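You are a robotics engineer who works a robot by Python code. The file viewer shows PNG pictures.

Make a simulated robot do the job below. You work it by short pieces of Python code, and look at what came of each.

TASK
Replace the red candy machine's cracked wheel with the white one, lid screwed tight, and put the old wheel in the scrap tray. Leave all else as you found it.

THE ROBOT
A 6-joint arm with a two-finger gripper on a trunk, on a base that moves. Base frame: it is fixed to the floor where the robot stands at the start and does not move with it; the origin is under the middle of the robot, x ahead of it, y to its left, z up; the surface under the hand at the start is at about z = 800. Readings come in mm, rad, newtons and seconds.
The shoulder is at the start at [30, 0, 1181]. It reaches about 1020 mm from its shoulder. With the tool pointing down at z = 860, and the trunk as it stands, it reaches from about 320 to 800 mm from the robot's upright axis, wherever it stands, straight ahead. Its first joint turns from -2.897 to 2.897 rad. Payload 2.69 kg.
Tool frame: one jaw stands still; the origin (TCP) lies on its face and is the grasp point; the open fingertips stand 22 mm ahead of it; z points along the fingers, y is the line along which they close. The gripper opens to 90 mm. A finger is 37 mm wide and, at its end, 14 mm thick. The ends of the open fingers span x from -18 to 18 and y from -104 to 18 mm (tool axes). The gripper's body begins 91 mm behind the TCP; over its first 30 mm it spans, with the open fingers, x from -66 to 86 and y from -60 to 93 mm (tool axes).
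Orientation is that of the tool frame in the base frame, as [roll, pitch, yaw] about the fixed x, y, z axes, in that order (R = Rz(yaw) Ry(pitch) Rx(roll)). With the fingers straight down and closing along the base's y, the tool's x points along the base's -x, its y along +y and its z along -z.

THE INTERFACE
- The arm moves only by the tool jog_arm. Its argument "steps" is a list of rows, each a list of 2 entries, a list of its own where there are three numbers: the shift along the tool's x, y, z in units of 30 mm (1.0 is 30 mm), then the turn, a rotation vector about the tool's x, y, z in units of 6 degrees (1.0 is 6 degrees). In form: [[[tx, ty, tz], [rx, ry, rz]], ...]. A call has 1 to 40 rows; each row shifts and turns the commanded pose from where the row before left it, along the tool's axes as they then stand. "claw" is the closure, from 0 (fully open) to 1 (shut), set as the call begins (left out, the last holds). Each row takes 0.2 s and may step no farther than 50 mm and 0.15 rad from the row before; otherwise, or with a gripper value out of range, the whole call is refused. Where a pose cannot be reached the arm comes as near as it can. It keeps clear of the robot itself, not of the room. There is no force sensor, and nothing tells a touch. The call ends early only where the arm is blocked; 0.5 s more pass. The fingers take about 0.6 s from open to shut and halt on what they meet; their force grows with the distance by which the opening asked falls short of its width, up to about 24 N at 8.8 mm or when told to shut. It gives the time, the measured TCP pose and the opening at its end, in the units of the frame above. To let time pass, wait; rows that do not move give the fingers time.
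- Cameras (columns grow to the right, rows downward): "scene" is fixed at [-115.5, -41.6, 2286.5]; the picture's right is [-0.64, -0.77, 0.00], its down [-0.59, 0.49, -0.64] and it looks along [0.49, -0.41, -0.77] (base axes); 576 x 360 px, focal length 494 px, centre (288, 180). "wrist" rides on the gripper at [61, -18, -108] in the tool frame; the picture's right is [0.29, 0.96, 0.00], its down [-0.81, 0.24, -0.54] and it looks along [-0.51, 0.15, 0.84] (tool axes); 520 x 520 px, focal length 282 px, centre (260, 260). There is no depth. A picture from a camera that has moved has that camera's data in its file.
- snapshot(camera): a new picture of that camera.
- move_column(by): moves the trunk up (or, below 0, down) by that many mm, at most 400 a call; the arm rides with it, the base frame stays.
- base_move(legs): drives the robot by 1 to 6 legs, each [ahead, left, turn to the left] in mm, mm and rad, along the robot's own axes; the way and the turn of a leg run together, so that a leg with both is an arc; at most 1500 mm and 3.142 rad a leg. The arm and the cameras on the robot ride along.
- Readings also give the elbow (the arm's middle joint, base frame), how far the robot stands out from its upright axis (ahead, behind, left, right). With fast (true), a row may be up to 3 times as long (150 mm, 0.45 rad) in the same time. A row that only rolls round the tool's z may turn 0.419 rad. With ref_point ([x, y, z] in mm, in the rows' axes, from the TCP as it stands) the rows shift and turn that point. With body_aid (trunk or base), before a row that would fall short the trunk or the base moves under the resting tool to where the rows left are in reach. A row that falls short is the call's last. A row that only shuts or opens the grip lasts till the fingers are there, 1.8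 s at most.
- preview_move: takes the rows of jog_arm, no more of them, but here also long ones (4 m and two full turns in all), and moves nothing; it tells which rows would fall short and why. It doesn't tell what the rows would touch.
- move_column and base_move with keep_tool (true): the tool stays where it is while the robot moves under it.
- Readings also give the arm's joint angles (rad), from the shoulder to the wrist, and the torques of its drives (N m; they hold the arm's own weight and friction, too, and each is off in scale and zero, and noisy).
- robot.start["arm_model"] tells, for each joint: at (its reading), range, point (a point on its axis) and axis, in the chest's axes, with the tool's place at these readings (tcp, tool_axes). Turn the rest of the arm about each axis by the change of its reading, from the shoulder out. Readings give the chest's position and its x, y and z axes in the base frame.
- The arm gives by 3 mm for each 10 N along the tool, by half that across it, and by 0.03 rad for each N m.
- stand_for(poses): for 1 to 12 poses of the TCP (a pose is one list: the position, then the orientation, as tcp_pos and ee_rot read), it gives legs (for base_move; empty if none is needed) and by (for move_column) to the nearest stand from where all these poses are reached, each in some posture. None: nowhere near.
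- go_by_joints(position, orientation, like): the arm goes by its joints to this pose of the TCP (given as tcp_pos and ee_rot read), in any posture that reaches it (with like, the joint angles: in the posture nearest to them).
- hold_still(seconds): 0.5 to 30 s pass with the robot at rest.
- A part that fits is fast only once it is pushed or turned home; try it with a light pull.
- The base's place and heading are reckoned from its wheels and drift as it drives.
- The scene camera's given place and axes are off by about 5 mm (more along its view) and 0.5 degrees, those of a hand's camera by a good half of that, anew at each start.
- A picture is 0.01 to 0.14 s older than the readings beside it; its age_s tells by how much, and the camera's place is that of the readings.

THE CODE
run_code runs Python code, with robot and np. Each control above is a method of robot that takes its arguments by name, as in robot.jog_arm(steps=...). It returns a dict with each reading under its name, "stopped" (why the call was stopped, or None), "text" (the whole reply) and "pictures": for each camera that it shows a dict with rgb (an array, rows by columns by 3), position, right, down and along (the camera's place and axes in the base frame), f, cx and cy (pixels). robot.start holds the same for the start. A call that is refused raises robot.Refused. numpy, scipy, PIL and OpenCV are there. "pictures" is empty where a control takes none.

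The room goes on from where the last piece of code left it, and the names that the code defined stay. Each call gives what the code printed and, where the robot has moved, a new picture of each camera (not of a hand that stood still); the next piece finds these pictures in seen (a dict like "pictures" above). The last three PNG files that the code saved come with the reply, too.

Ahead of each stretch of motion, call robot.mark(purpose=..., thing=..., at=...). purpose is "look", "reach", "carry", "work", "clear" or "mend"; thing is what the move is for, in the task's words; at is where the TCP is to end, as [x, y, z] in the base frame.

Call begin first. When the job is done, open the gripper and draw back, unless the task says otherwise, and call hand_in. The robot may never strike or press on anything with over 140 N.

Request:
begin()

```text
The code runs in /workdir/runs/start0.
time_s: 0.0
tcp_pos: [414.1, -297.4, 986.2]
ee_rot: [-3.141, 0.002, 3.141]
gripper_width: 90.0
joint angles: [0.634, 0.569, 0.0, 1.963, -0.016, 0.62, -0.62]
joint torques: [0.87, -20.49, 0.05, -6.2, -0.21, 0.0, -0.03]
elbow: [231.4, -148.8, 1502.2]
trunk travel left (down, up): [-250.0, 290.0]
robot x, y, heading: [2.6, -1.3, -0.004]
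stands out: [499.0, 273.0, 270.0, 404.0]
chest position: [-17.0, -0.6, 1183.9]
chest axes: [[0.9999, 0.0, 0.0143], [0.0, 1.0, 0.0014], [-0.0143, -0.0014, 0.9999]]
at 0 s; pictures: scene, wrist
```

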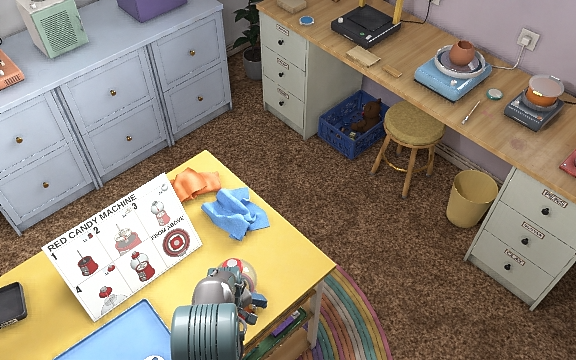

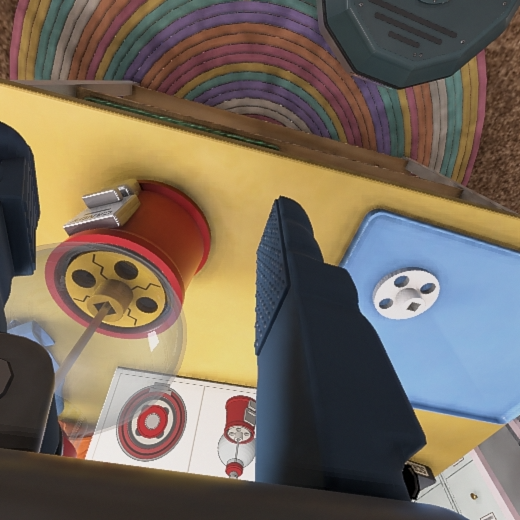

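```python
from PIL import Image
import cv2, json
print(robot.start.keys())
print(robot.start['arm_model'])
print(robot.start['text'])
S=robot.snapshot(camera='scene'); W=robot.snapshot(camera='wrist')
print(S.keys())
s=S['pictures']['scene']; w=W['pictures']['wrist']
for p in (s,w): print({k:v for k,v in p.items() if k!='rgb'})
def crop(p,box,k,name):
    im=Image.fromarray(p['rgb'] if isinstance(p,dict) else p).crop(box)
    im=im.resize((int(im.width*k),int(im.height*k)),Image.LANCZOS); im.save(name)
crop(s,(30,160,220,330),6,'a.png')
crop(s,(0,140,340,360),3.5,'b.png')
crop(w,(0,0,520,520),2.2,'c.png')
```

```text
dict_keys(['stopped', 'text', 'time_s', 'tcp_pos', 'ee_rot', 'gripper_width', 'joint angles', 'joint torques', 'elbow', 'trunk travel left (down, up)', 'robot x, y, heading', 'stands out', 'chest position', 'chest axes', 'pictures', 'arm_model'])
{'at': [0.63355, 0.5695, 0.0, 1.96297, -0.01588, 0.61889, -0.62029], 'range': [[-2.86234, 2.86234], [-1.46608, 2.05949], [0.0, 0.0], [0.03491, 2.56563], [-2.86234, 2.86234], [-2.00713, 2.00713], [-3.00197, 3.00197]], 'point': [[44.4, 1.5, -175.5], [46.9, 1.7, -2.4], [101.2, -37.0, 99.4], [254.5, -147.0, 315.1], [334.8, -206.9, 238.4], [449.2, -293.5, 28.1], [447.3, -293.7, -41.9]], 'axis': [[-0.0143, -0.0014, -0.9999], [0.592, 0.8059, -0.0096], [0.0, 0.0, 0.0], [0.592, 0.8059, -0.0096], [0.4493, -0.3399, -0.8262], [0.5813, 0.8135, -0.0186], [-0.0275, -0.0032, -0.9996]], 'slides': [False, False, False, False, False, False, False], 'tcp': [442.6, -294.2, -209.8], 'tool_axes': [[-0.9996, 0.0004, 0.0275], [0.0003, 1.0, -0.0032], [-0.0275, -0.0032, -0.9996]]}
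time_s: 0.0
tcp_pos: [414.1, -297.4, 986.2]
ee_rot: [-3.141, 0.002, 3.141]
gripper_width: 90.0
joint angles: [0.634, 0.569, 0.0, 1.963, -0.016, 0.62, -0.62]
joint torques: [0.87, -20.49, 0.05, -6.2, -0.21, 0.0, -0.03]
elbow: [231.4, -148.8, 1502.2]
trunk travel left (down, up): [-250.0, 290.0]
robot x, y, heading: [2.6, -1.3, -0.004]
stands out: [499.0, 273.0, 270.0, 404.0]
chest position: [-17.0, -0.6, 1183.9]
chest axes: [[0.9999, 0.0, 0.0143], [0.0, 1.0, 0.0014], [-0.0143, -0.0014, 0.9999]]
dict_keys(['stopped', 'text', 'taken', 'pictures'])
{'position': array([-115.5,  -41.6, 2286.5]), 'right': array([-0.6401, -0.7683,  0.    ]), 'down': array([-0.5907,  0.4922, -0.6393]), 'along': array([ 0.4912, -0.4093, -0.7689]), 'f': 493.8, 'cx': 288.0, 'cy': 180.0, 'age_s': 0.037}
{'position': array([ 354.5, -314.7, 1094.8]), 'right': array([-2.885e-01,  9.575e-01,  2.000e-04]), 'down': array([0.8077, 0.2433, 0.537 ]), 'along': array([ 0.5141,  0.1551, -0.8436]), 'f': 282.3, 'cx': 260.0, 'cy': 260.0, 'age_s': 0.027}
at 0 s; pictures: a.png, b.png, c.png
```

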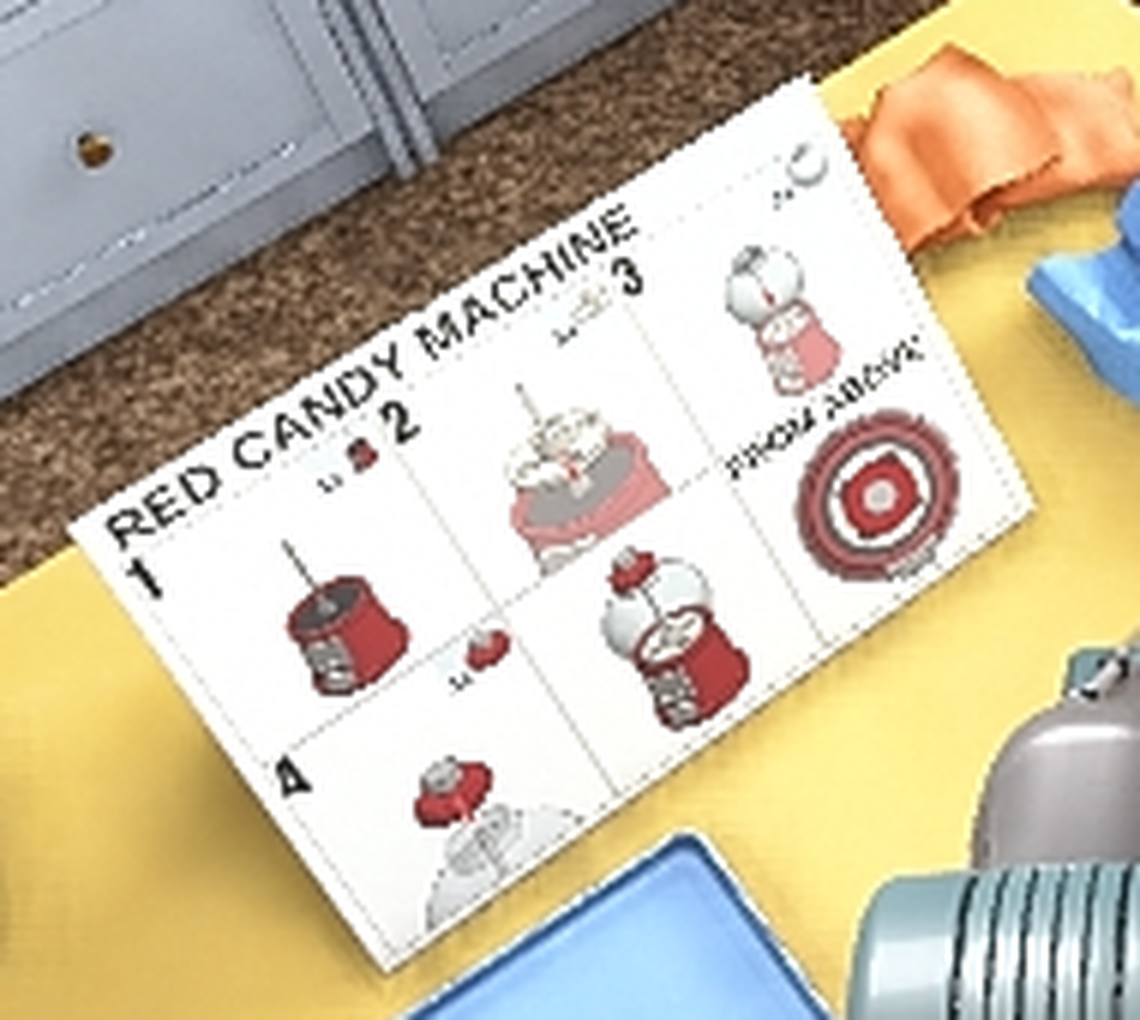

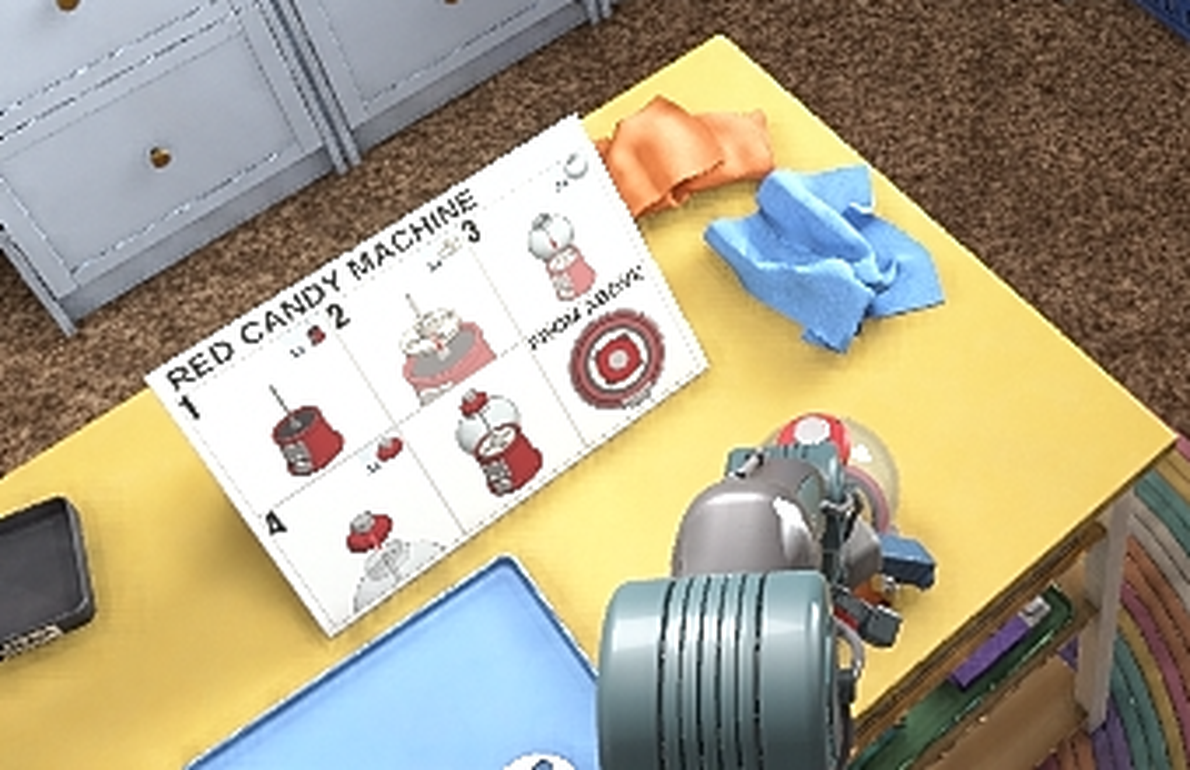

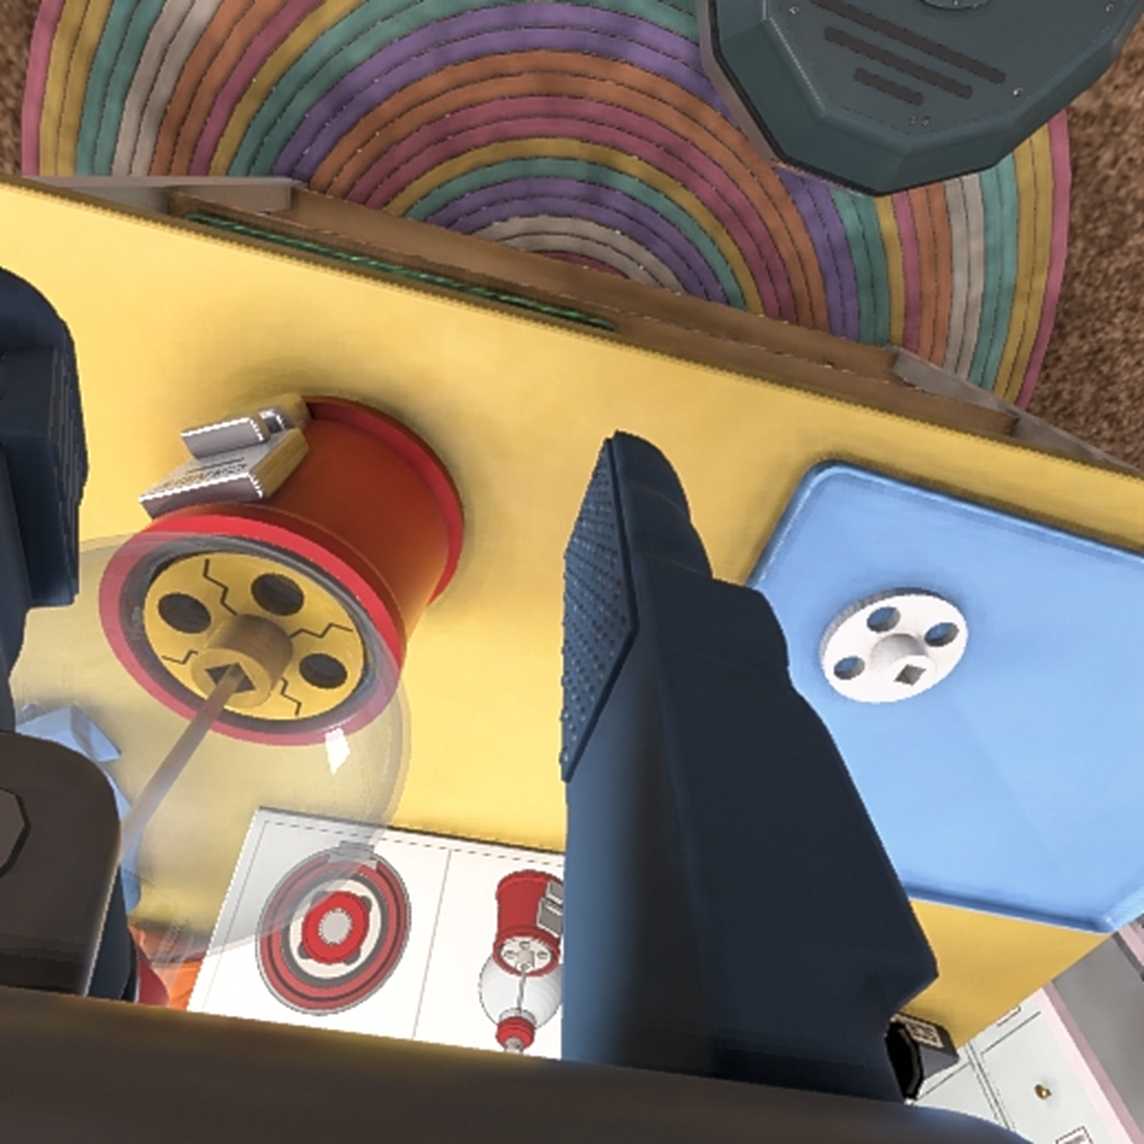

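```python
from scipy.spatial.transform import Rotation as Rot
from scipy.optimize import least_squares
np.set_printoptions(precision=3,suppress=True)
def ray(p,u,v):
    d=p['along']+p['right']*(u-p['cx'])/p['f']+p['down']*(v-p['cy'])/p['f']
    return np.array(p['position'],float),d/np.linalg.norm(d)
def onz(p,u,v,z):
    o,d=ray(p,u,v); return o+d*(z-o[2])/d[2]
def proj(p,X):
    X=np.asarray(X,float)-p['position']
    z=X@p['along']
    return np.stack([p['cx']+p['f']*(X@p['right'])/z,p['cy']+p['f']*(X@p['down'])/z],-1)
def tri(obs):
    A=np.zeros((3,3));b=np.zeros(3)
    for p,u,v in obs:
        o,d=ray(p,u,v);M=np.eye(3)-np.outer(d,d);A+=M;b+=M@o
    X=np.linalg.solve(A,b)
    return X,[np.round(proj(p,X)-[u,v],1) for p,u,v in obs]
def avg(cam,n=6):
    ps=[robot.snapshot(camera=cam)['pictures'][cam] for _ in range(n)]
    p=dict(ps[-1]); p['rgb']=np.mean([q['rgb'].astype(float) for q in ps],0).round().astype(np.uint8); return p
def gcrop(p,box,k,name,step=10,pts=None,polys=None):
    rgb=p['rgb'] if isinstance(p,dict) else p
    im=Image.fromarray(rgb).crop(box); im=np.array(im.resize((int(im.width*k),int(im.height*k)),Image.BICUBIC)).copy()
    T=lambda q:((np.asarray(q,float)-box[:2]+0.0)*k)
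    if step:
        for x in range((box[0]//step+1)*step,box[2],step):
            X=int((x-box[0])*k); cv2.line(im,(X,0),(X,8),(0,255,0),1); cv2.putText(im,str(x),(X-10,20),0,0.38,(0,255,0),1,cv2.LINE_AA)
        for y in range((box[1]//step+1)*step,box[3],step):
            Y=int((y-box[1])*k); cv2.line(im,(0,Y),(8,Y),(0,255,0),1); cv2.putText(im,str(y),(10,Y+4),0,0.38,(0,255,0),1,cv2.LINE_AA)
    if pts is not None:
        for q in pts:
            q=T(q); cv2.drawMarker(im,(int(q[0]),int(q[1])),(0,255,255),cv2.MARKER_CROSS,10,1)
    if polys is not None:
        for pl in polys:
            q=T(pl); cv2.polylines(im,[(q*16).astype(np.int32)],False,(0,255,255),1,cv2.LINE_AA,4)
    Image.fromarray(im).save(name)
s0=avg('scene');w0=avg('wrist')
gcrop(w0,(0,160,230,470),4.5,'a.png')
gcrop(w0,(350,240,470,350),8,'b.png')
gcrop(s0,(130,240,290,360),7,'c.png')
print('white',onz(w0,406,294,810))
print('lid',[onz(s0,232,263,z) for z in (1000,1050,1100)])
print('scrap',[onz(s0,u,v,820) for u,v in ((0,288),(20,283),(26,315),(0,328))])
print('tray',[onz(s0,u,v,810) for u,v in ((143,299),(54,360))],[onz(w0,u,v,810) for u,v in ((377,208),(505,423))])
print('table',[onz(s0,u,v,800) for u,v in ((205,150),(336,265),(244,346),(0,277))],[onz(w0,u,v,800) for u,v in ((0,83),(519,218))])
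print('card',[onz(s0,u,v,800) for u,v in ((94,322),(203,244))],onz(w0,118,367,800))
```

```text
white [523.508 -66.182 810.   ]
lid [array([ 566.397, -393.099, 1000.   ]), array([ 539.895, -379.438, 1050.   ]), array([ 513.393, -365.777, 1100.   ])]
scrap [array([1071.184,  194.737,  820.   ]), array([1047.281,  137.754,  820.   ]), array([924.659, 164.94 , 820.   ]), array([934.148, 242.869, 820.   ])]
tray [array([ 743.252, -145.713,  810.   ]), array([738.044, 156.157, 810.   ])] [array([ 428.765, -161.449,  810.   ]), array([744.344, 286.854, 810.   ])]
table [array([1176.788, -672.931,  800.   ]), array([ 438.038, -716.838,  800.   ]), array([ 412.824, -306.59 ,  800.   ]), array([1128.387,  183.553,  800.   ])] [array([ 422.773, -534.289,  800.   ]), array([395.766,   3.747, 800.   ])]
card [array([778.222,  11.578, 800.   ]), array([ 800.431, -413.778,  800.   ])] [ 799.057 -422.604  800.   ]
at 0 s; pictures: a.png, b.png, c.png
```

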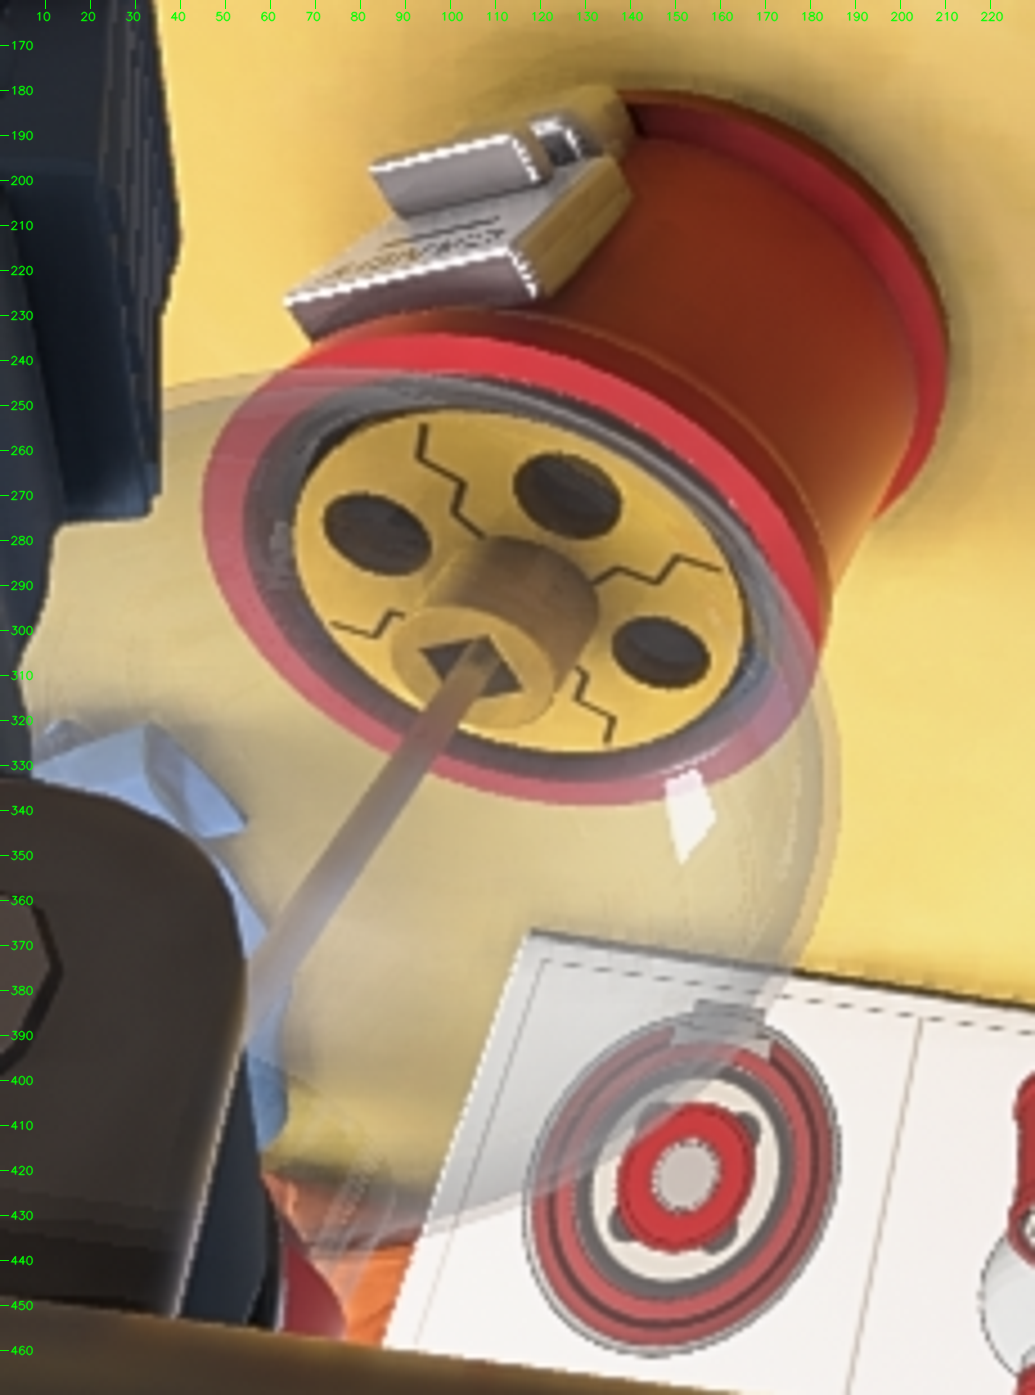

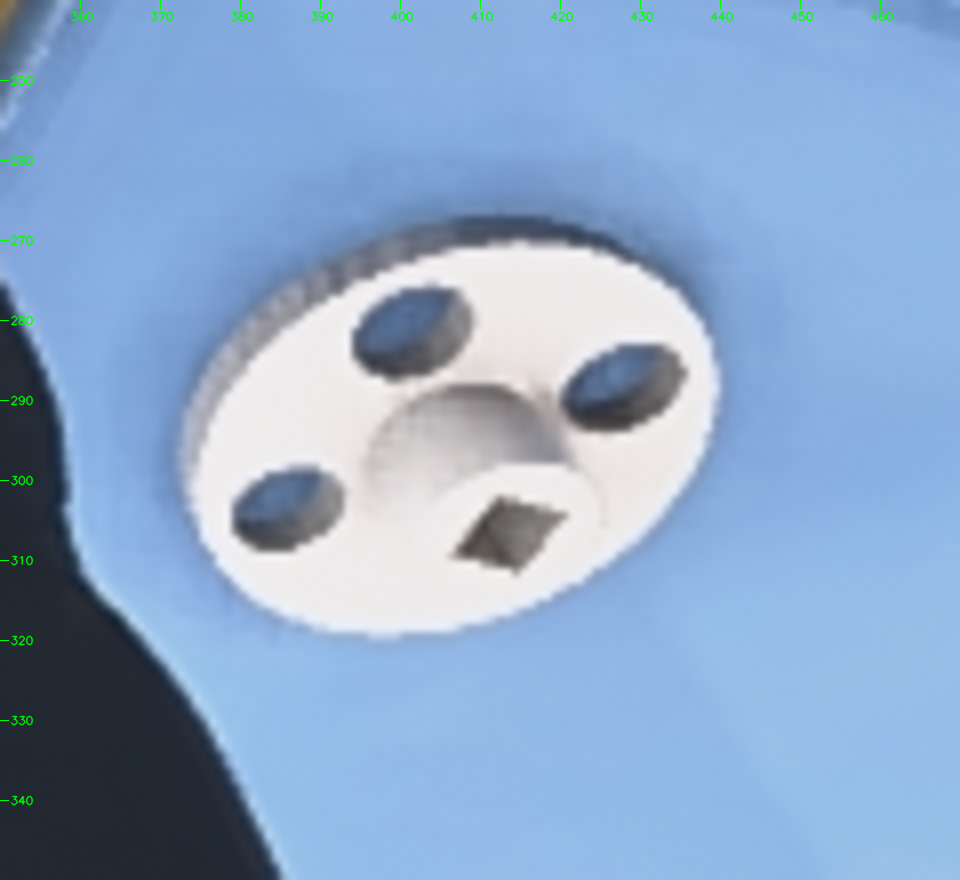

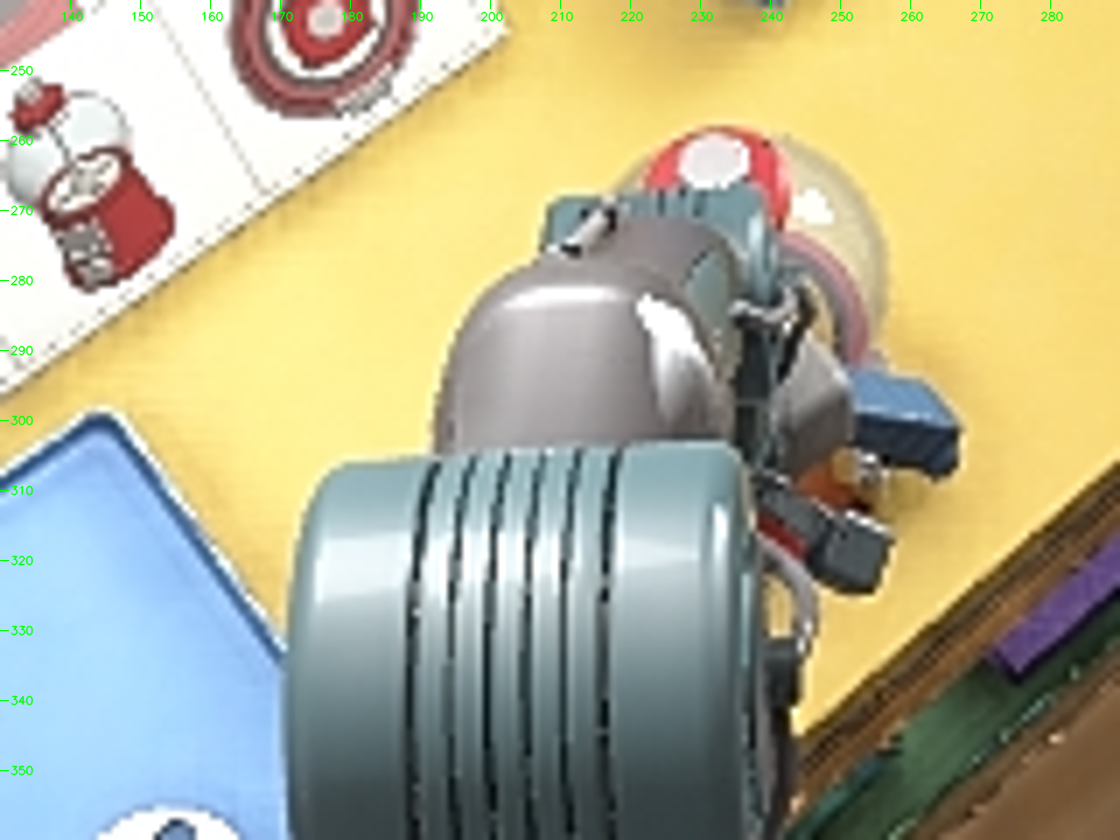

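```python
def circ(c,r,n=90):
    t=np.linspace(0,2*np.pi,n); return np.c_[c[0]+r*np.cos(t),c[1]+r*np.sin(t),np.full(n,c[2])]
def fitc(p,pts,z):
    P=np.array([onz(p,u,v,z) for u,v in pts])[:,:2]
    A=np.c_[2*P,np.ones(len(P))]; x=np.linalg.lstsq(A,(P**2).sum(1),rcond=None)[0]
    r=np.sqrt(x[2]+x[0]**2+x[1]**2)
    return x[:2],r,np.std(np.linalg.norm(P-x[:2],axis=1))
def cp(box,k,pts): return [(box[0]+x/k,box[1]+y/k) for x,y in pts]
A=lambda pts:cp((0,160),4.5,pts)
foot=A([(640,89),(720,94),(800,125),(880,190),(935,280),(950,360),(935,440),(880,515)])
print('foot',[fitc(w0,foot,z) for z in (800,805)])
rim=A([(203,500),(230,410),(320,348),(430,333),(560,358),(700,440),(790,550),(820,650),(780,750),(700,795),(600,805),(470,785),(330,715),(235,610)])
whl=A([(293,540),(320,460),(400,415),(480,410),(600,440),(700,520),(745,620),(720,700),(650,745),(580,752),(380,685),(315,615)])
hub=A([(392,650),(410,615),(460,603),(520,625),(553,680),(535,718),(490,727),(420,700)])
for z in (890,900,910,920,930,940,950):
    print(z,fitc(w0,rim,z),fitc(w0,whl,z),fitc(w0,hub,z))
B=lambda pts:cp((350,240),8,pts)
ww=B([(197,470),(230,380),(310,305),(420,255),(520,241),(620,258),(700,320),(720,390),(690,480),(600,570),(490,620),(380,635),(270,610),(210,545)])
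wh=B([(435,525),(470,482),(530,463),(580,475),(603,510)])
for z in (805,810,815,820,830,835,840): print(z,fitc(w0,ww,z),fitc(w0,wh,z))
for z in (1030,1050,1060,1070): print(z,onz(s0,232,263,z))
for uv in A([(480,645),(262,985)]): 
    o,d=ray(w0,*uv); print(np.degrees(np.arctan2(d[1],d[0])))
sq=B([(500,496),(567,513),(517,573),(452,557)])
print([onz(w0,*q,835) for q in sq])
sq=A([(422,650),(487,634),(523,690),(460,703)])
print([onz(w0,*q,935) for q in sq])
```

```text
foot [(array([ 538.81 , -389.622]), np.float64(68.21377019265056), np.float64(0.8874524031556178)), (array([ 535.684, -388.351]), np.float64(67.05682022330747), np.float64(0.872400632410074))]
890 (array([ 553.409, -394.702]), np.float64(61.19506195596912), np.float64(1.1976021360108084)) (array([ 552.121, -394.195]), np.float64(45.065163823782655), np.float64(0.30346293990665)) (array([ 575.206, -403.989]), np.float64(17.282755503018606), np.float64(0.47378525110344744))
900 (array([ 543.697, -390.796]), np.float64(58.20702182139699), np.float64(1.139125469213358)) (array([ 542.472, -390.314]), np.float64(42.86471637145111), np.float64(0.2886454135440037)) (array([ 564.43, -399.63]), np.float64(16.438870956964628), np.float64(0.45065120563933186))
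910 (array([ 533.984, -386.889]), np.float64(55.21898168683133), np.float64(1.0806488024159107)) (array([ 532.823, -386.432]), np.float64(40.664268919116275), np.float64(0.27382788718133094)) (array([ 553.653, -395.27 ]), np.float64(15.594986410928058), np.float64(0.4275171601752149))
920 (array([ 524.272, -382.983]), np.float64(52.230941552262365), np.float64(1.0221721356184381)) (array([ 523.173, -382.551]), np.float64(38.463821466787415), np.float64(0.2590103608186919)) (array([ 542.876, -390.91 ]), np.float64(14.751101864875377), np.float64(0.4043831147111414))
930 (array([ 514.56 , -379.077]), np.float64(49.242901417693936), np.float64(0.9636954688209673)) (array([ 513.524, -378.669]), np.float64(36.26337401445158), np.float64(0.24419283445601808)) (array([ 532.1 , -386.55]), np.float64(13.907217318837139), np.float64(0.38124906924710916))
940 (array([ 504.847, -375.17 ]), np.float64(46.25486128312552), np.float64(0.9052188020235126)) (array([ 503.874, -374.787]), np.float64(34.062926562114676), np.float64(0.22937530809336237)) (array([ 521.323, -382.19 ]), np.float64(13.06333277279275), np.float64(0.3581150237829453))
950 (array([ 495.135, -371.264]), np.float64(43.26682114855746), np.float64(0.8467421352260274)) (array([ 494.225, -370.906]), np.float64(31.862479109785614), np.float64(0.2145577817307154)) (array([ 510.546, -377.83 ]), np.float64(12.21944822675284), np.float64(0.33498097831888657))
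805 (array([529.511, -59.118]), np.float64(42.045660651286354), np.float64(0.4044253947615977)) (array([541.143, -39.52 ]), np.float64(13.934170571560593), np.float64(0.2904589069837895))
810 (array([526.491, -63.527]), np.float64(41.32023517420766), np.float64(0.3974477309452546)) (array([537.923, -44.267]), np.float64(13.69376045128963), np.float64(0.28544753867820444))
815 (array([523.472, -67.937]), np.float64(40.59480969713559), np.float64(0.3904700671290335)) (array([534.703, -49.015]), np.float64(13.45335033101135), np.float64(0.28043617037269614))
820 (array([520.452, -72.347]), np.float64(39.86938422006348), np.float64(0.3834924033128814)) (array([531.483, -53.763]), np.float64(13.212940210737504), np.float64(0.27542480206720005))
830 (array([514.413, -81.166]), np.float64(38.41853326590714), np.float64(0.3695370756807396)) (array([525.042, -63.258]), np.float64(12.732119970152525), np.float64(0.2654020654565634))
835 (array([511.394, -85.575]), np.float64(37.69310778883495), np.float64(0.36255941186474366)) (array([521.822, -68.006]), np.float64(12.491709849863945), np.float64(0.2603906971512346))
840 (array([508.374, -89.985]), np.float64(36.96768231176053), np.float64(0.35558174804880827)) (array([518.602, -72.754]), np.float64(12.251299729594516), np.float64(0.2553793288456509))
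1030 [ 550.495 -384.902 1030.   ]
1050 [ 539.895 -379.438 1050.   ]
1060 [ 534.594 -376.706 1060.   ]
1070 [ 529.294 -373.973 1070.   ]
-22.40247863877522
-21.924035989875875
[array([517.273, -73.631, 835.   ]), array([517.293, -62.004, 835.   ]), array([530.115, -62.304, 835.   ]), array([530.117, -73.743, 835.   ])]
[array([ 525.237, -392.663,  935.   ]), array([ 518.53 , -382.393,  935.   ]), array([ 529.668, -376.402,  935.   ]), array([ 535.868, -386.621,  935.   ])]
at 0 s; pictures: none, as the robot has not moved
```

```python
from scipy.spatial.transform import Slerp
def Rof(e): return Rot.from_euler('xyz',e).as_matrix()
def Rz(a): return Rot.from_euler('z',a,degrees=True).as_matrix()
def Rdown(yaw=0,tilt=0):
    # yaw (deg, CCW from above) from the start's orientation; tilt leans fingers toward the tool's -x (away from camera side)
    return Rz(yaw)@Rot.from_euler('y',-tilt,degrees=True).as_matrix()@np.diag([-1.,1,-1])
last=robot.start
cmdP=np.array(last['tcp_pos'],float); cmdR=Rof(last['ee_rot'])
def rows_from(poses,P=None,R=None):
    P=cmdP.copy() if P is None else P; R=cmdR.copy() if R is None else R
    rows=[]
    for p,r in poses:
        t=R.T@(np.asarray(p)-P)/30; w_=np.degrees(Rot.from_matrix(R.T@r).as_rotvec())/6
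        rows.append([[float(x) for x in t],[float(x) for x in w_]]); P=np.asarray(p,float);R=r
    return rows
def sample(fn,vmax=40,wmax=0.13,ease=True,nmin=2):
    # fn(s)->(p,R), s in 0..1 ; evenly timed with soft start and end
    ss=np.linspace(0,1,401); ps=[fn(s) for s in ss]
    c=[max(np.linalg.norm(ps[i+1][0]-ps[i][0])/vmax,Rot.from_matrix(ps[i][1].T@ps[i+1][1]).magnitude()/wmax) for i in range(400)]
    c=np.r_[0,np.cumsum(c)]; T=c[-1]
    n=max(nmin,int(np.ceil(T+(1.6 if ease else 0))))
    while True:
        wts=np.ones(n)
        if ease and n>=4: wts[0]=0.5;wts[-1]=0.35;wts[-2]=0.75
        if T/wts.sum()<=1.0: break
        n+=1
    tt=np.cumsum(wts)/wts.sum()*T
    return [fn(float(np.interp(t,c,ss))) if i<n-1 else fn(1.0) for i,t in enumerate(tt)]
def line(P1,R1,P0=None,R0=None):
    P0=cmdP.copy() if P0 is None else np.array(P0,float); R0=cmdR.copy() if R0 is None else R0; P1=np.array(P1,float)
    rv=Rot.from_matrix(R0.T@R1).as_rotvec()
    return lambda s:(P0+(P1-P0)*s,R0@Rot.from_rotvec(rv*s).as_matrix())
def rounded(pts,rad=40):
    pts=[np.array(p,float) for p in pts]; out=[pts[0]]
    for i in range(1,len(pts)-1):
        a,b,c=pts[i-1:i+2]; r=rad[i-1] if hasattr(rad,'__len__') else rad
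        ra=min(r,np.linalg.norm(b-a)*(0.5 if i>1 else 1)); rc=min(r,np.linalg.norm(c-b)*(0.5 if i<len(pts)-2 else 1))
        A_=b+(a-b)/np.linalg.norm(a-b)*ra; C_=b+(c-b)/np.linalg.norm(c-b)*rc
        for t in np.linspace(0,1,12): out.append((1-t)**2*A_+2*t*(1-t)*b+t*t*C_)
    out.append(pts[-1]); out=np.array(out)
    L=np.r_[0,np.cumsum(np.linalg.norm(np.diff(out,axis=0),axis=1)+1e-9)]
    f=lambda s:np.array([np.interp(s*L[-1],L,out[:,k]) for k in range(3)])
    f.L=L[-1]; return f
def ramp(s,a,b): return float(np.clip((s-a)/(b-a),0,1))
log=[]
def show(r):
    print('stopped',r['stopped'],'t',r['time_s'],'tcp',r['tcp_pos'],'rot',r['ee_rot'],'w',r['gripper_width'],'\n q',r['joint angles'],'\n tq',r['joint torques'])
def go(poses,claw=None,**kw):
    global cmdP,cmdR,last
    for i in range(0,len(poses),40):
        part=poses[i:i+40]; a=dict(steps=rows_from(part),**kw)
        if claw is not None: a['claw']=float(claw)
        last=robot.jog_arm(**a); log.append(last)
        cmdP=np.array(part[-1][0],float); cmdR=part[-1][1]
        if last['stopped']: 
            print(last['text']); break
    show(last)
    print(' err',np.array(last['tcp_pos'])-cmdP,np.degrees(Rot.from_matrix(Rof(last['ee_rot'])@cmdR.T).as_rotvec()))
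    return last
def prev(poses,P=None):
    r=robot.preview_move(steps=rows_from(poses)); print(r['text']); return r
def claw_for(wd): return 1-wd/90
R0=Rof(robot.start['ee_rot']); P0=np.array(robot.start['tcp_pos'])
camT=R0.T@(w0['position']-P0); camR=R0.T@np.c_[w0['right'],w0['down'],w0['along']]
print(camT,camR)
def vcam(P,R):
    M=R@camR; return dict(position=np.array(P)+R@camT,right=M[:,0],down=M[:,1],along=M[:,2],f=w0['f'],cx=260,cy=260)
for P,y in (([420,-300,1090],0),([425,-300,1100],-15),([430,-305,1100],-30),([440,-310,1105],-60)):
    print(P,y,proj(vcam(P,Rdown(y)),[[535,-387,1050],[535,-387,1020],[535,-387,910]]))
# pads
pads=[[ [x,y,z] for x,z in ((-18,22),(18,22),(18,-22),(-18,-22),(-18,22))] for y in (0,-90)]
gcrop(w0,(0,0,520,520),2,'a.png',step=50,polys=[proj(w0,P0+np.array(q)@R0.T) for q in pads])
f=rounded([cmdP,[420,-300,1110],[535,-400,1115]],40)
ps=sample(lambda s:(f(s),Rdown(-195*s)))
print(len(ps)); r=prev(ps); print(r.keys())
```

```text
[  59.372  -17.4   -108.709] [[ 0.289 -0.809 -0.512]
 [ 0.957  0.243  0.156]
 [-0.001 -0.536  0.845]]
[420, -300, 1090] 0 [[ 97.825 321.447]
 [115.686 294.891]
 [157.152 233.238]]
[425, -300, 1100] -15 [[145.386 332.755]
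 [156.965 307.221]
 [184.773 245.896]]
[430, -305, 1100] -30 [[191.114 344.531]
 [197.855 318.571]
 [214.226 255.53 ]]
[440, -310, 1105] -60 [[269.746 340.578]
 [268.76  315.479]
 [266.35  254.107]]
28
every row is in reach
dict_keys(['stopped', 'text', 'every row is in reach', 'pictures'])
at 0 s; pictures: scene, wrist, a.png
```

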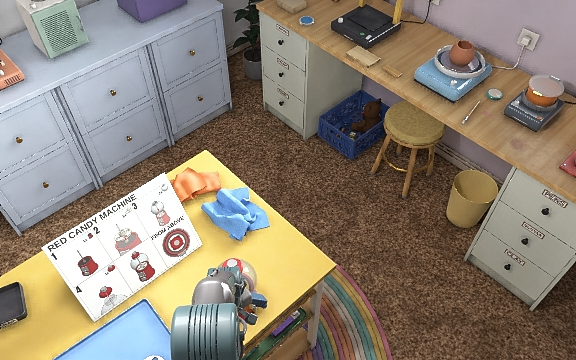

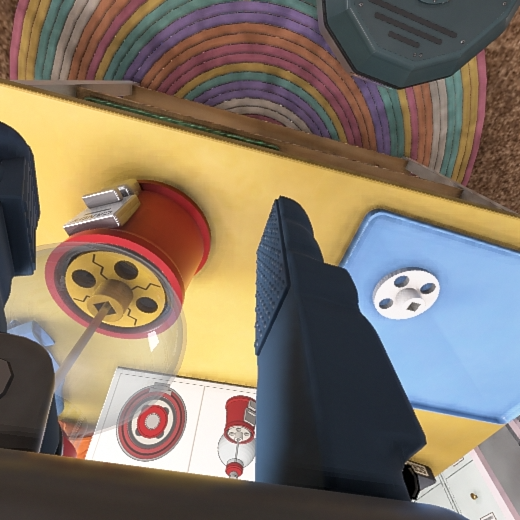

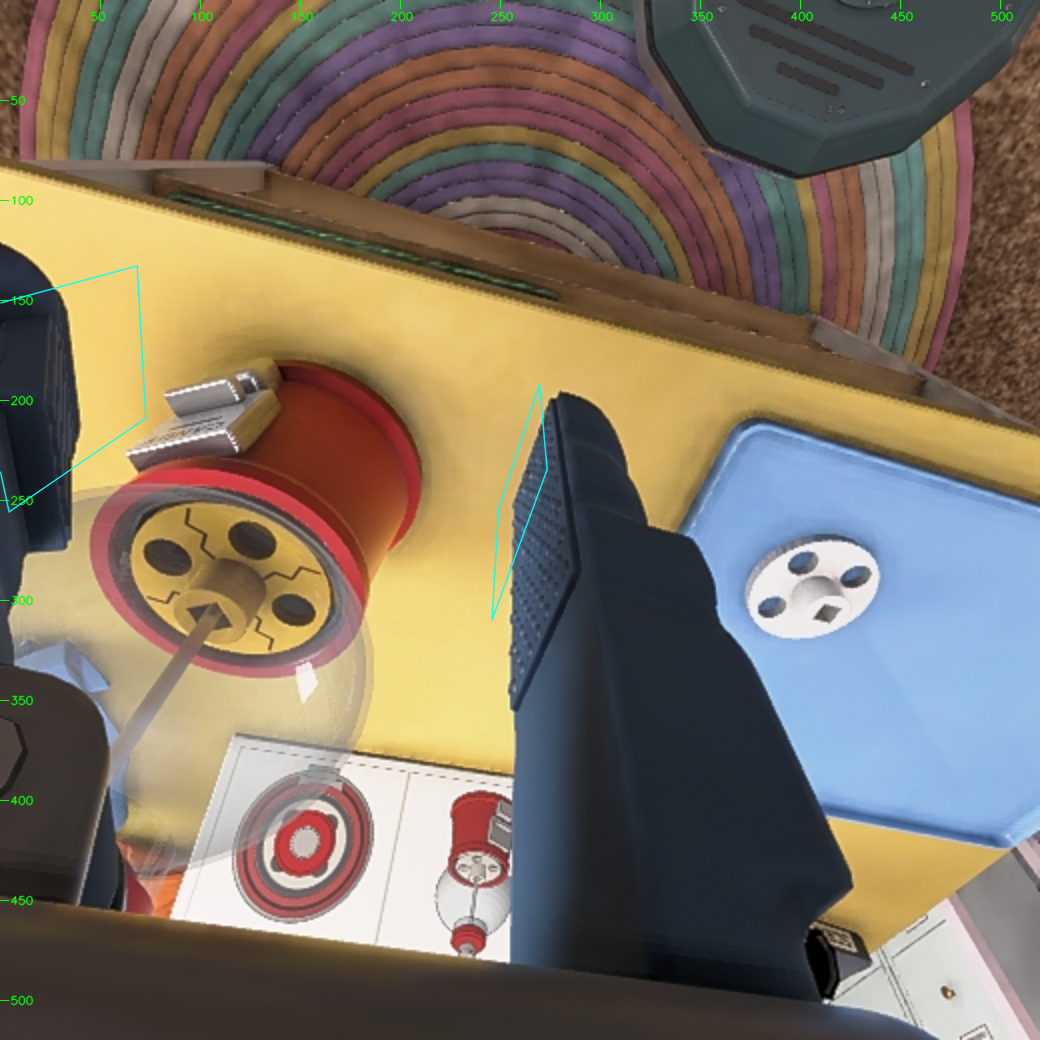

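```python
robot.mark(purpose='reach',thing='lid',at=[430,-305,1100])
f=rounded([cmdP,[416,-298,1070],[430,-305,1100]],30)
go(sample(lambda s:(f(s),Rdown(-28*s)),wmax=0.14))
w1=avg('wrist');s1=avg('scene')
gcrop(w1,(100,170,290,420),4.5,'a.png')
gcrop(s1,(180,230,290,340),8,'b.png')
```

```text
stopped None t 2.4 tcp [432.7, -302.1, 1099.8] rot [-3.14, -0.002, 2.652] w 90.0 
 q [0.621, 0.424, 0.0, 1.829, -0.012, 0.902, -0.126] 
 tq [1.79, -18.8, 0.24, -8.09, -0.17, -0.05, -0.09]
 err [ 2.7  2.9 -0.2] [-0.027  0.144 -0.052]
at 2 s; pictures: scene, wrist, a.png, b.png
```

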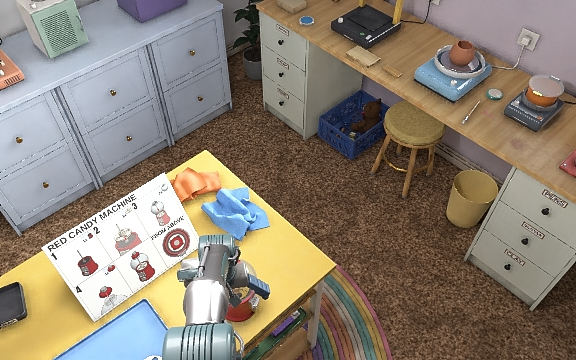

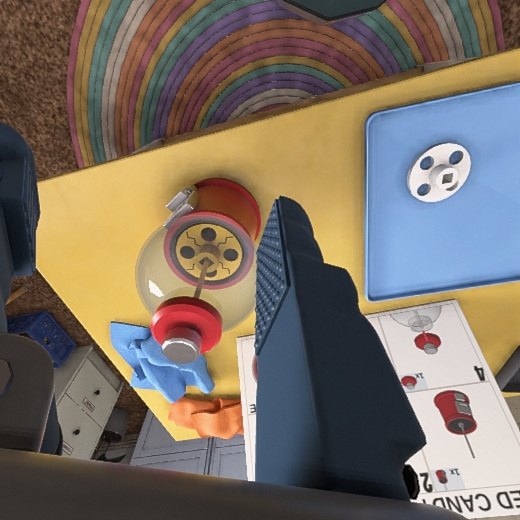

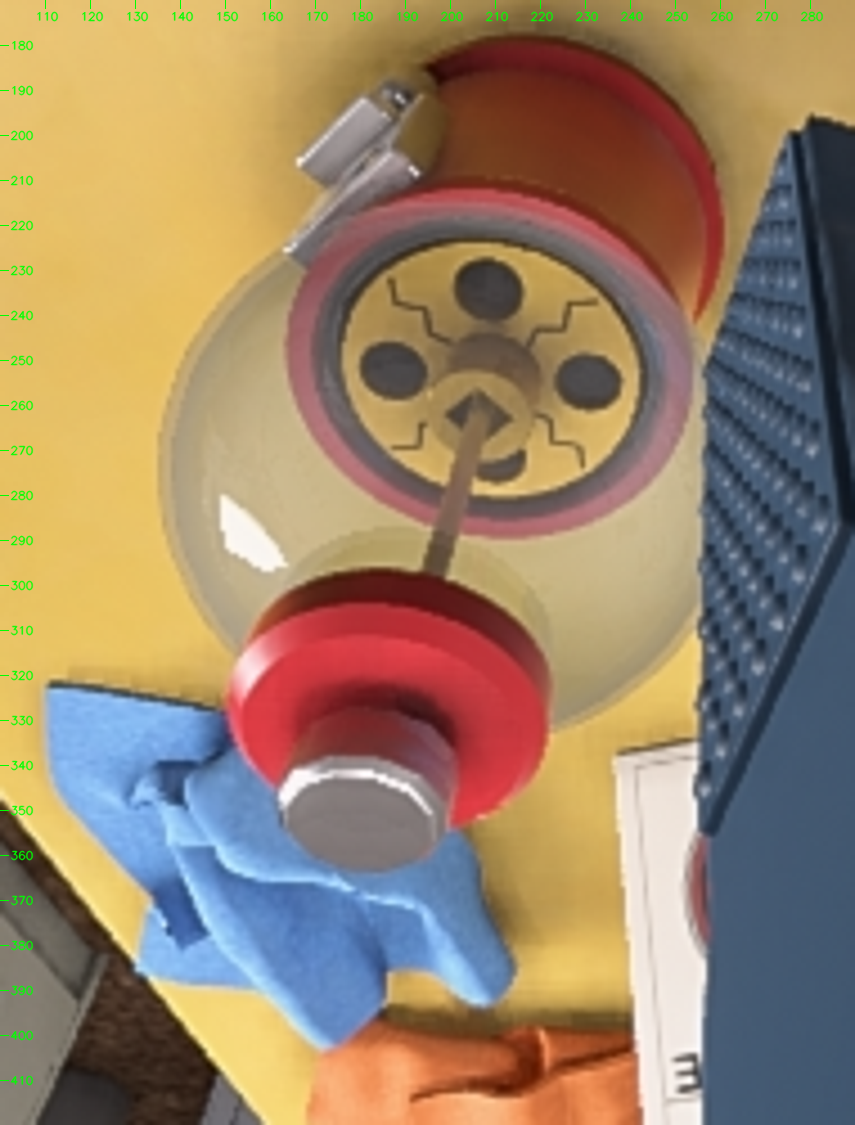

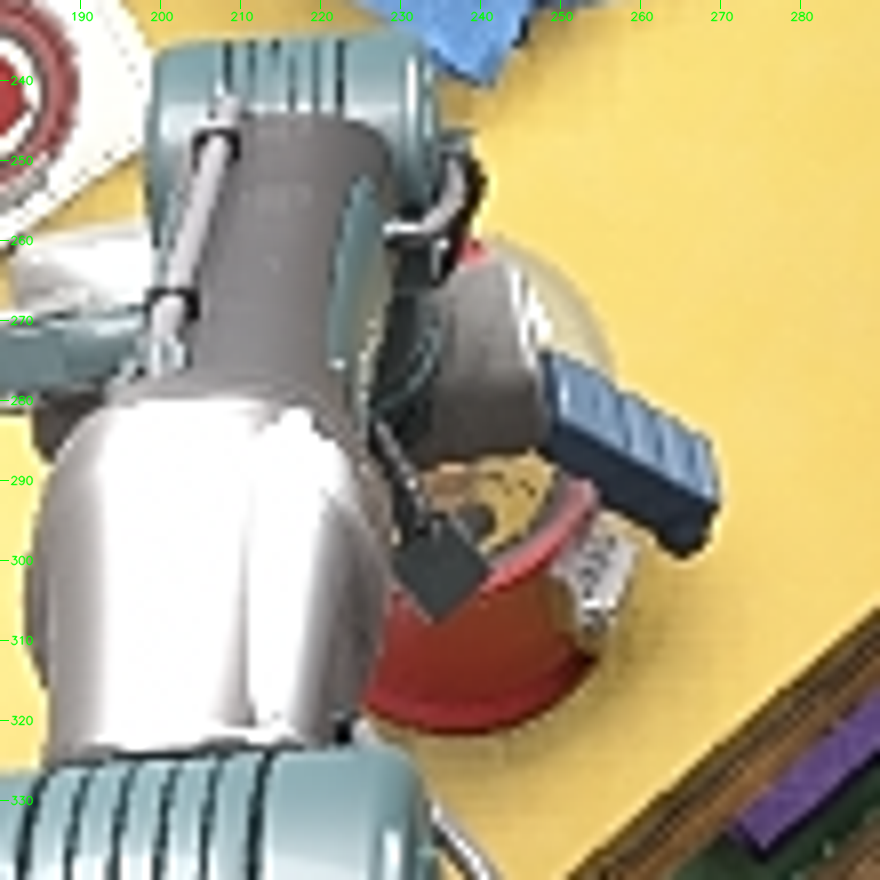

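```python
C=lambda pts:cp((100,170),4.5,pts)
for a,b in (((567,495),(489,289)),((377,534),(393,371)),((661,652),(588,381)),((487,634),(480,390)),((422,650),(446,415)),((523,690),(512,418))):
    print(tri([(w0,*A([a])[0]),(w1,*C([b])[0])]))
gcrop(w1,(395,130,485,215),10,'b.png')
gcrop(w1,(135,275,235,375),10,'a.png')
whl1=C([(342,355),(360,290),(420,248),(480,240),(560,260),(625,320),(641,380),(620,450),(560,490),(510,497),(400,460),(355,405)])
for z in (900,905,910,915): print(z,fitc(w0,whl,z),fitc(w1,whl1,z))
foot1=C([(430,65),(480,42),(540,37),(610,55),(680,110),(718,180),(724,240),(700,315)])
for z in (795,800,805): print(z,fitc(w0,foot,z),fitc(w1,foot1,z))
```

```text
(array([ 507.957, -379.654,  908.565]), [array([0.9, 0.2]), array([-0.6,  0.1])])
(array([ 527.112, -412.677,  908.22 ]), [array([0.6, 0.1]), array([-0.4,  0. ])])
(array([ 540.622, -360.901,  908.56 ]), [array([0.5, 0. ]), array([-0.3,  0.1])])
(array([ 527.727, -385.395,  925.999]), [array([1.1, 0.2]), array([-0.7,  0.1])])
(array([ 531.704, -395.09 ,  928.932]), [array([0.7, 0.1]), array([-0.4,  0. ])])
(array([ 535.716, -378.161,  929.443]), [array([0.5, 0. ]), array([-0.3,  0.1])])
900 (array([ 542.472, -390.314]), np.float64(42.86471637145111), np.float64(0.2886454135440037)) (array([ 538.697, -388.363]), np.float64(42.309393582006244), np.float64(0.5050322035893304))
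905 (array([ 537.647, -388.373]), np.float64(41.76449264528483), np.float64(0.28123665036267215)) (array([ 535.951, -386.755]), np.float64(41.62188312405961), np.float64(0.4968256354452221))
910 (array([ 532.823, -386.432]), np.float64(40.664268919116275), np.float64(0.27382788718133094)) (array([ 533.205, -385.146]), np.float64(40.93437266611391), np.float64(0.4886190673010774))
915 (array([ 527.998, -384.491]), np.float64(39.56404519294855), np.float64(0.266419124000025)) (array([ 530.459, -383.538]), np.float64(40.24686220816919), np.float64(0.4804124991569864))
795 (array([ 541.936, -390.893]), np.float64(69.37072016199434), np.float64(0.9025041739011354)) (array([ 539.89 , -388.549]), np.float64(66.24114001167547), np.float64(0.6033421660760299))
800 (array([ 538.81 , -389.622]), np.float64(68.21377019265056), np.float64(0.8874524031556178)) (array([ 537.828, -387.348]), np.float64(65.43860620974742), np.float64(0.5960324717935176))
805 (array([ 535.684, -388.351]), np.float64(67.05682022330747), np.float64(0.872400632410074)) (array([ 535.766, -386.147]), np.float64(64.63607240781266), np.float64(0.5887227775110441))
at 2 s; pictures: b.png, a.png
```

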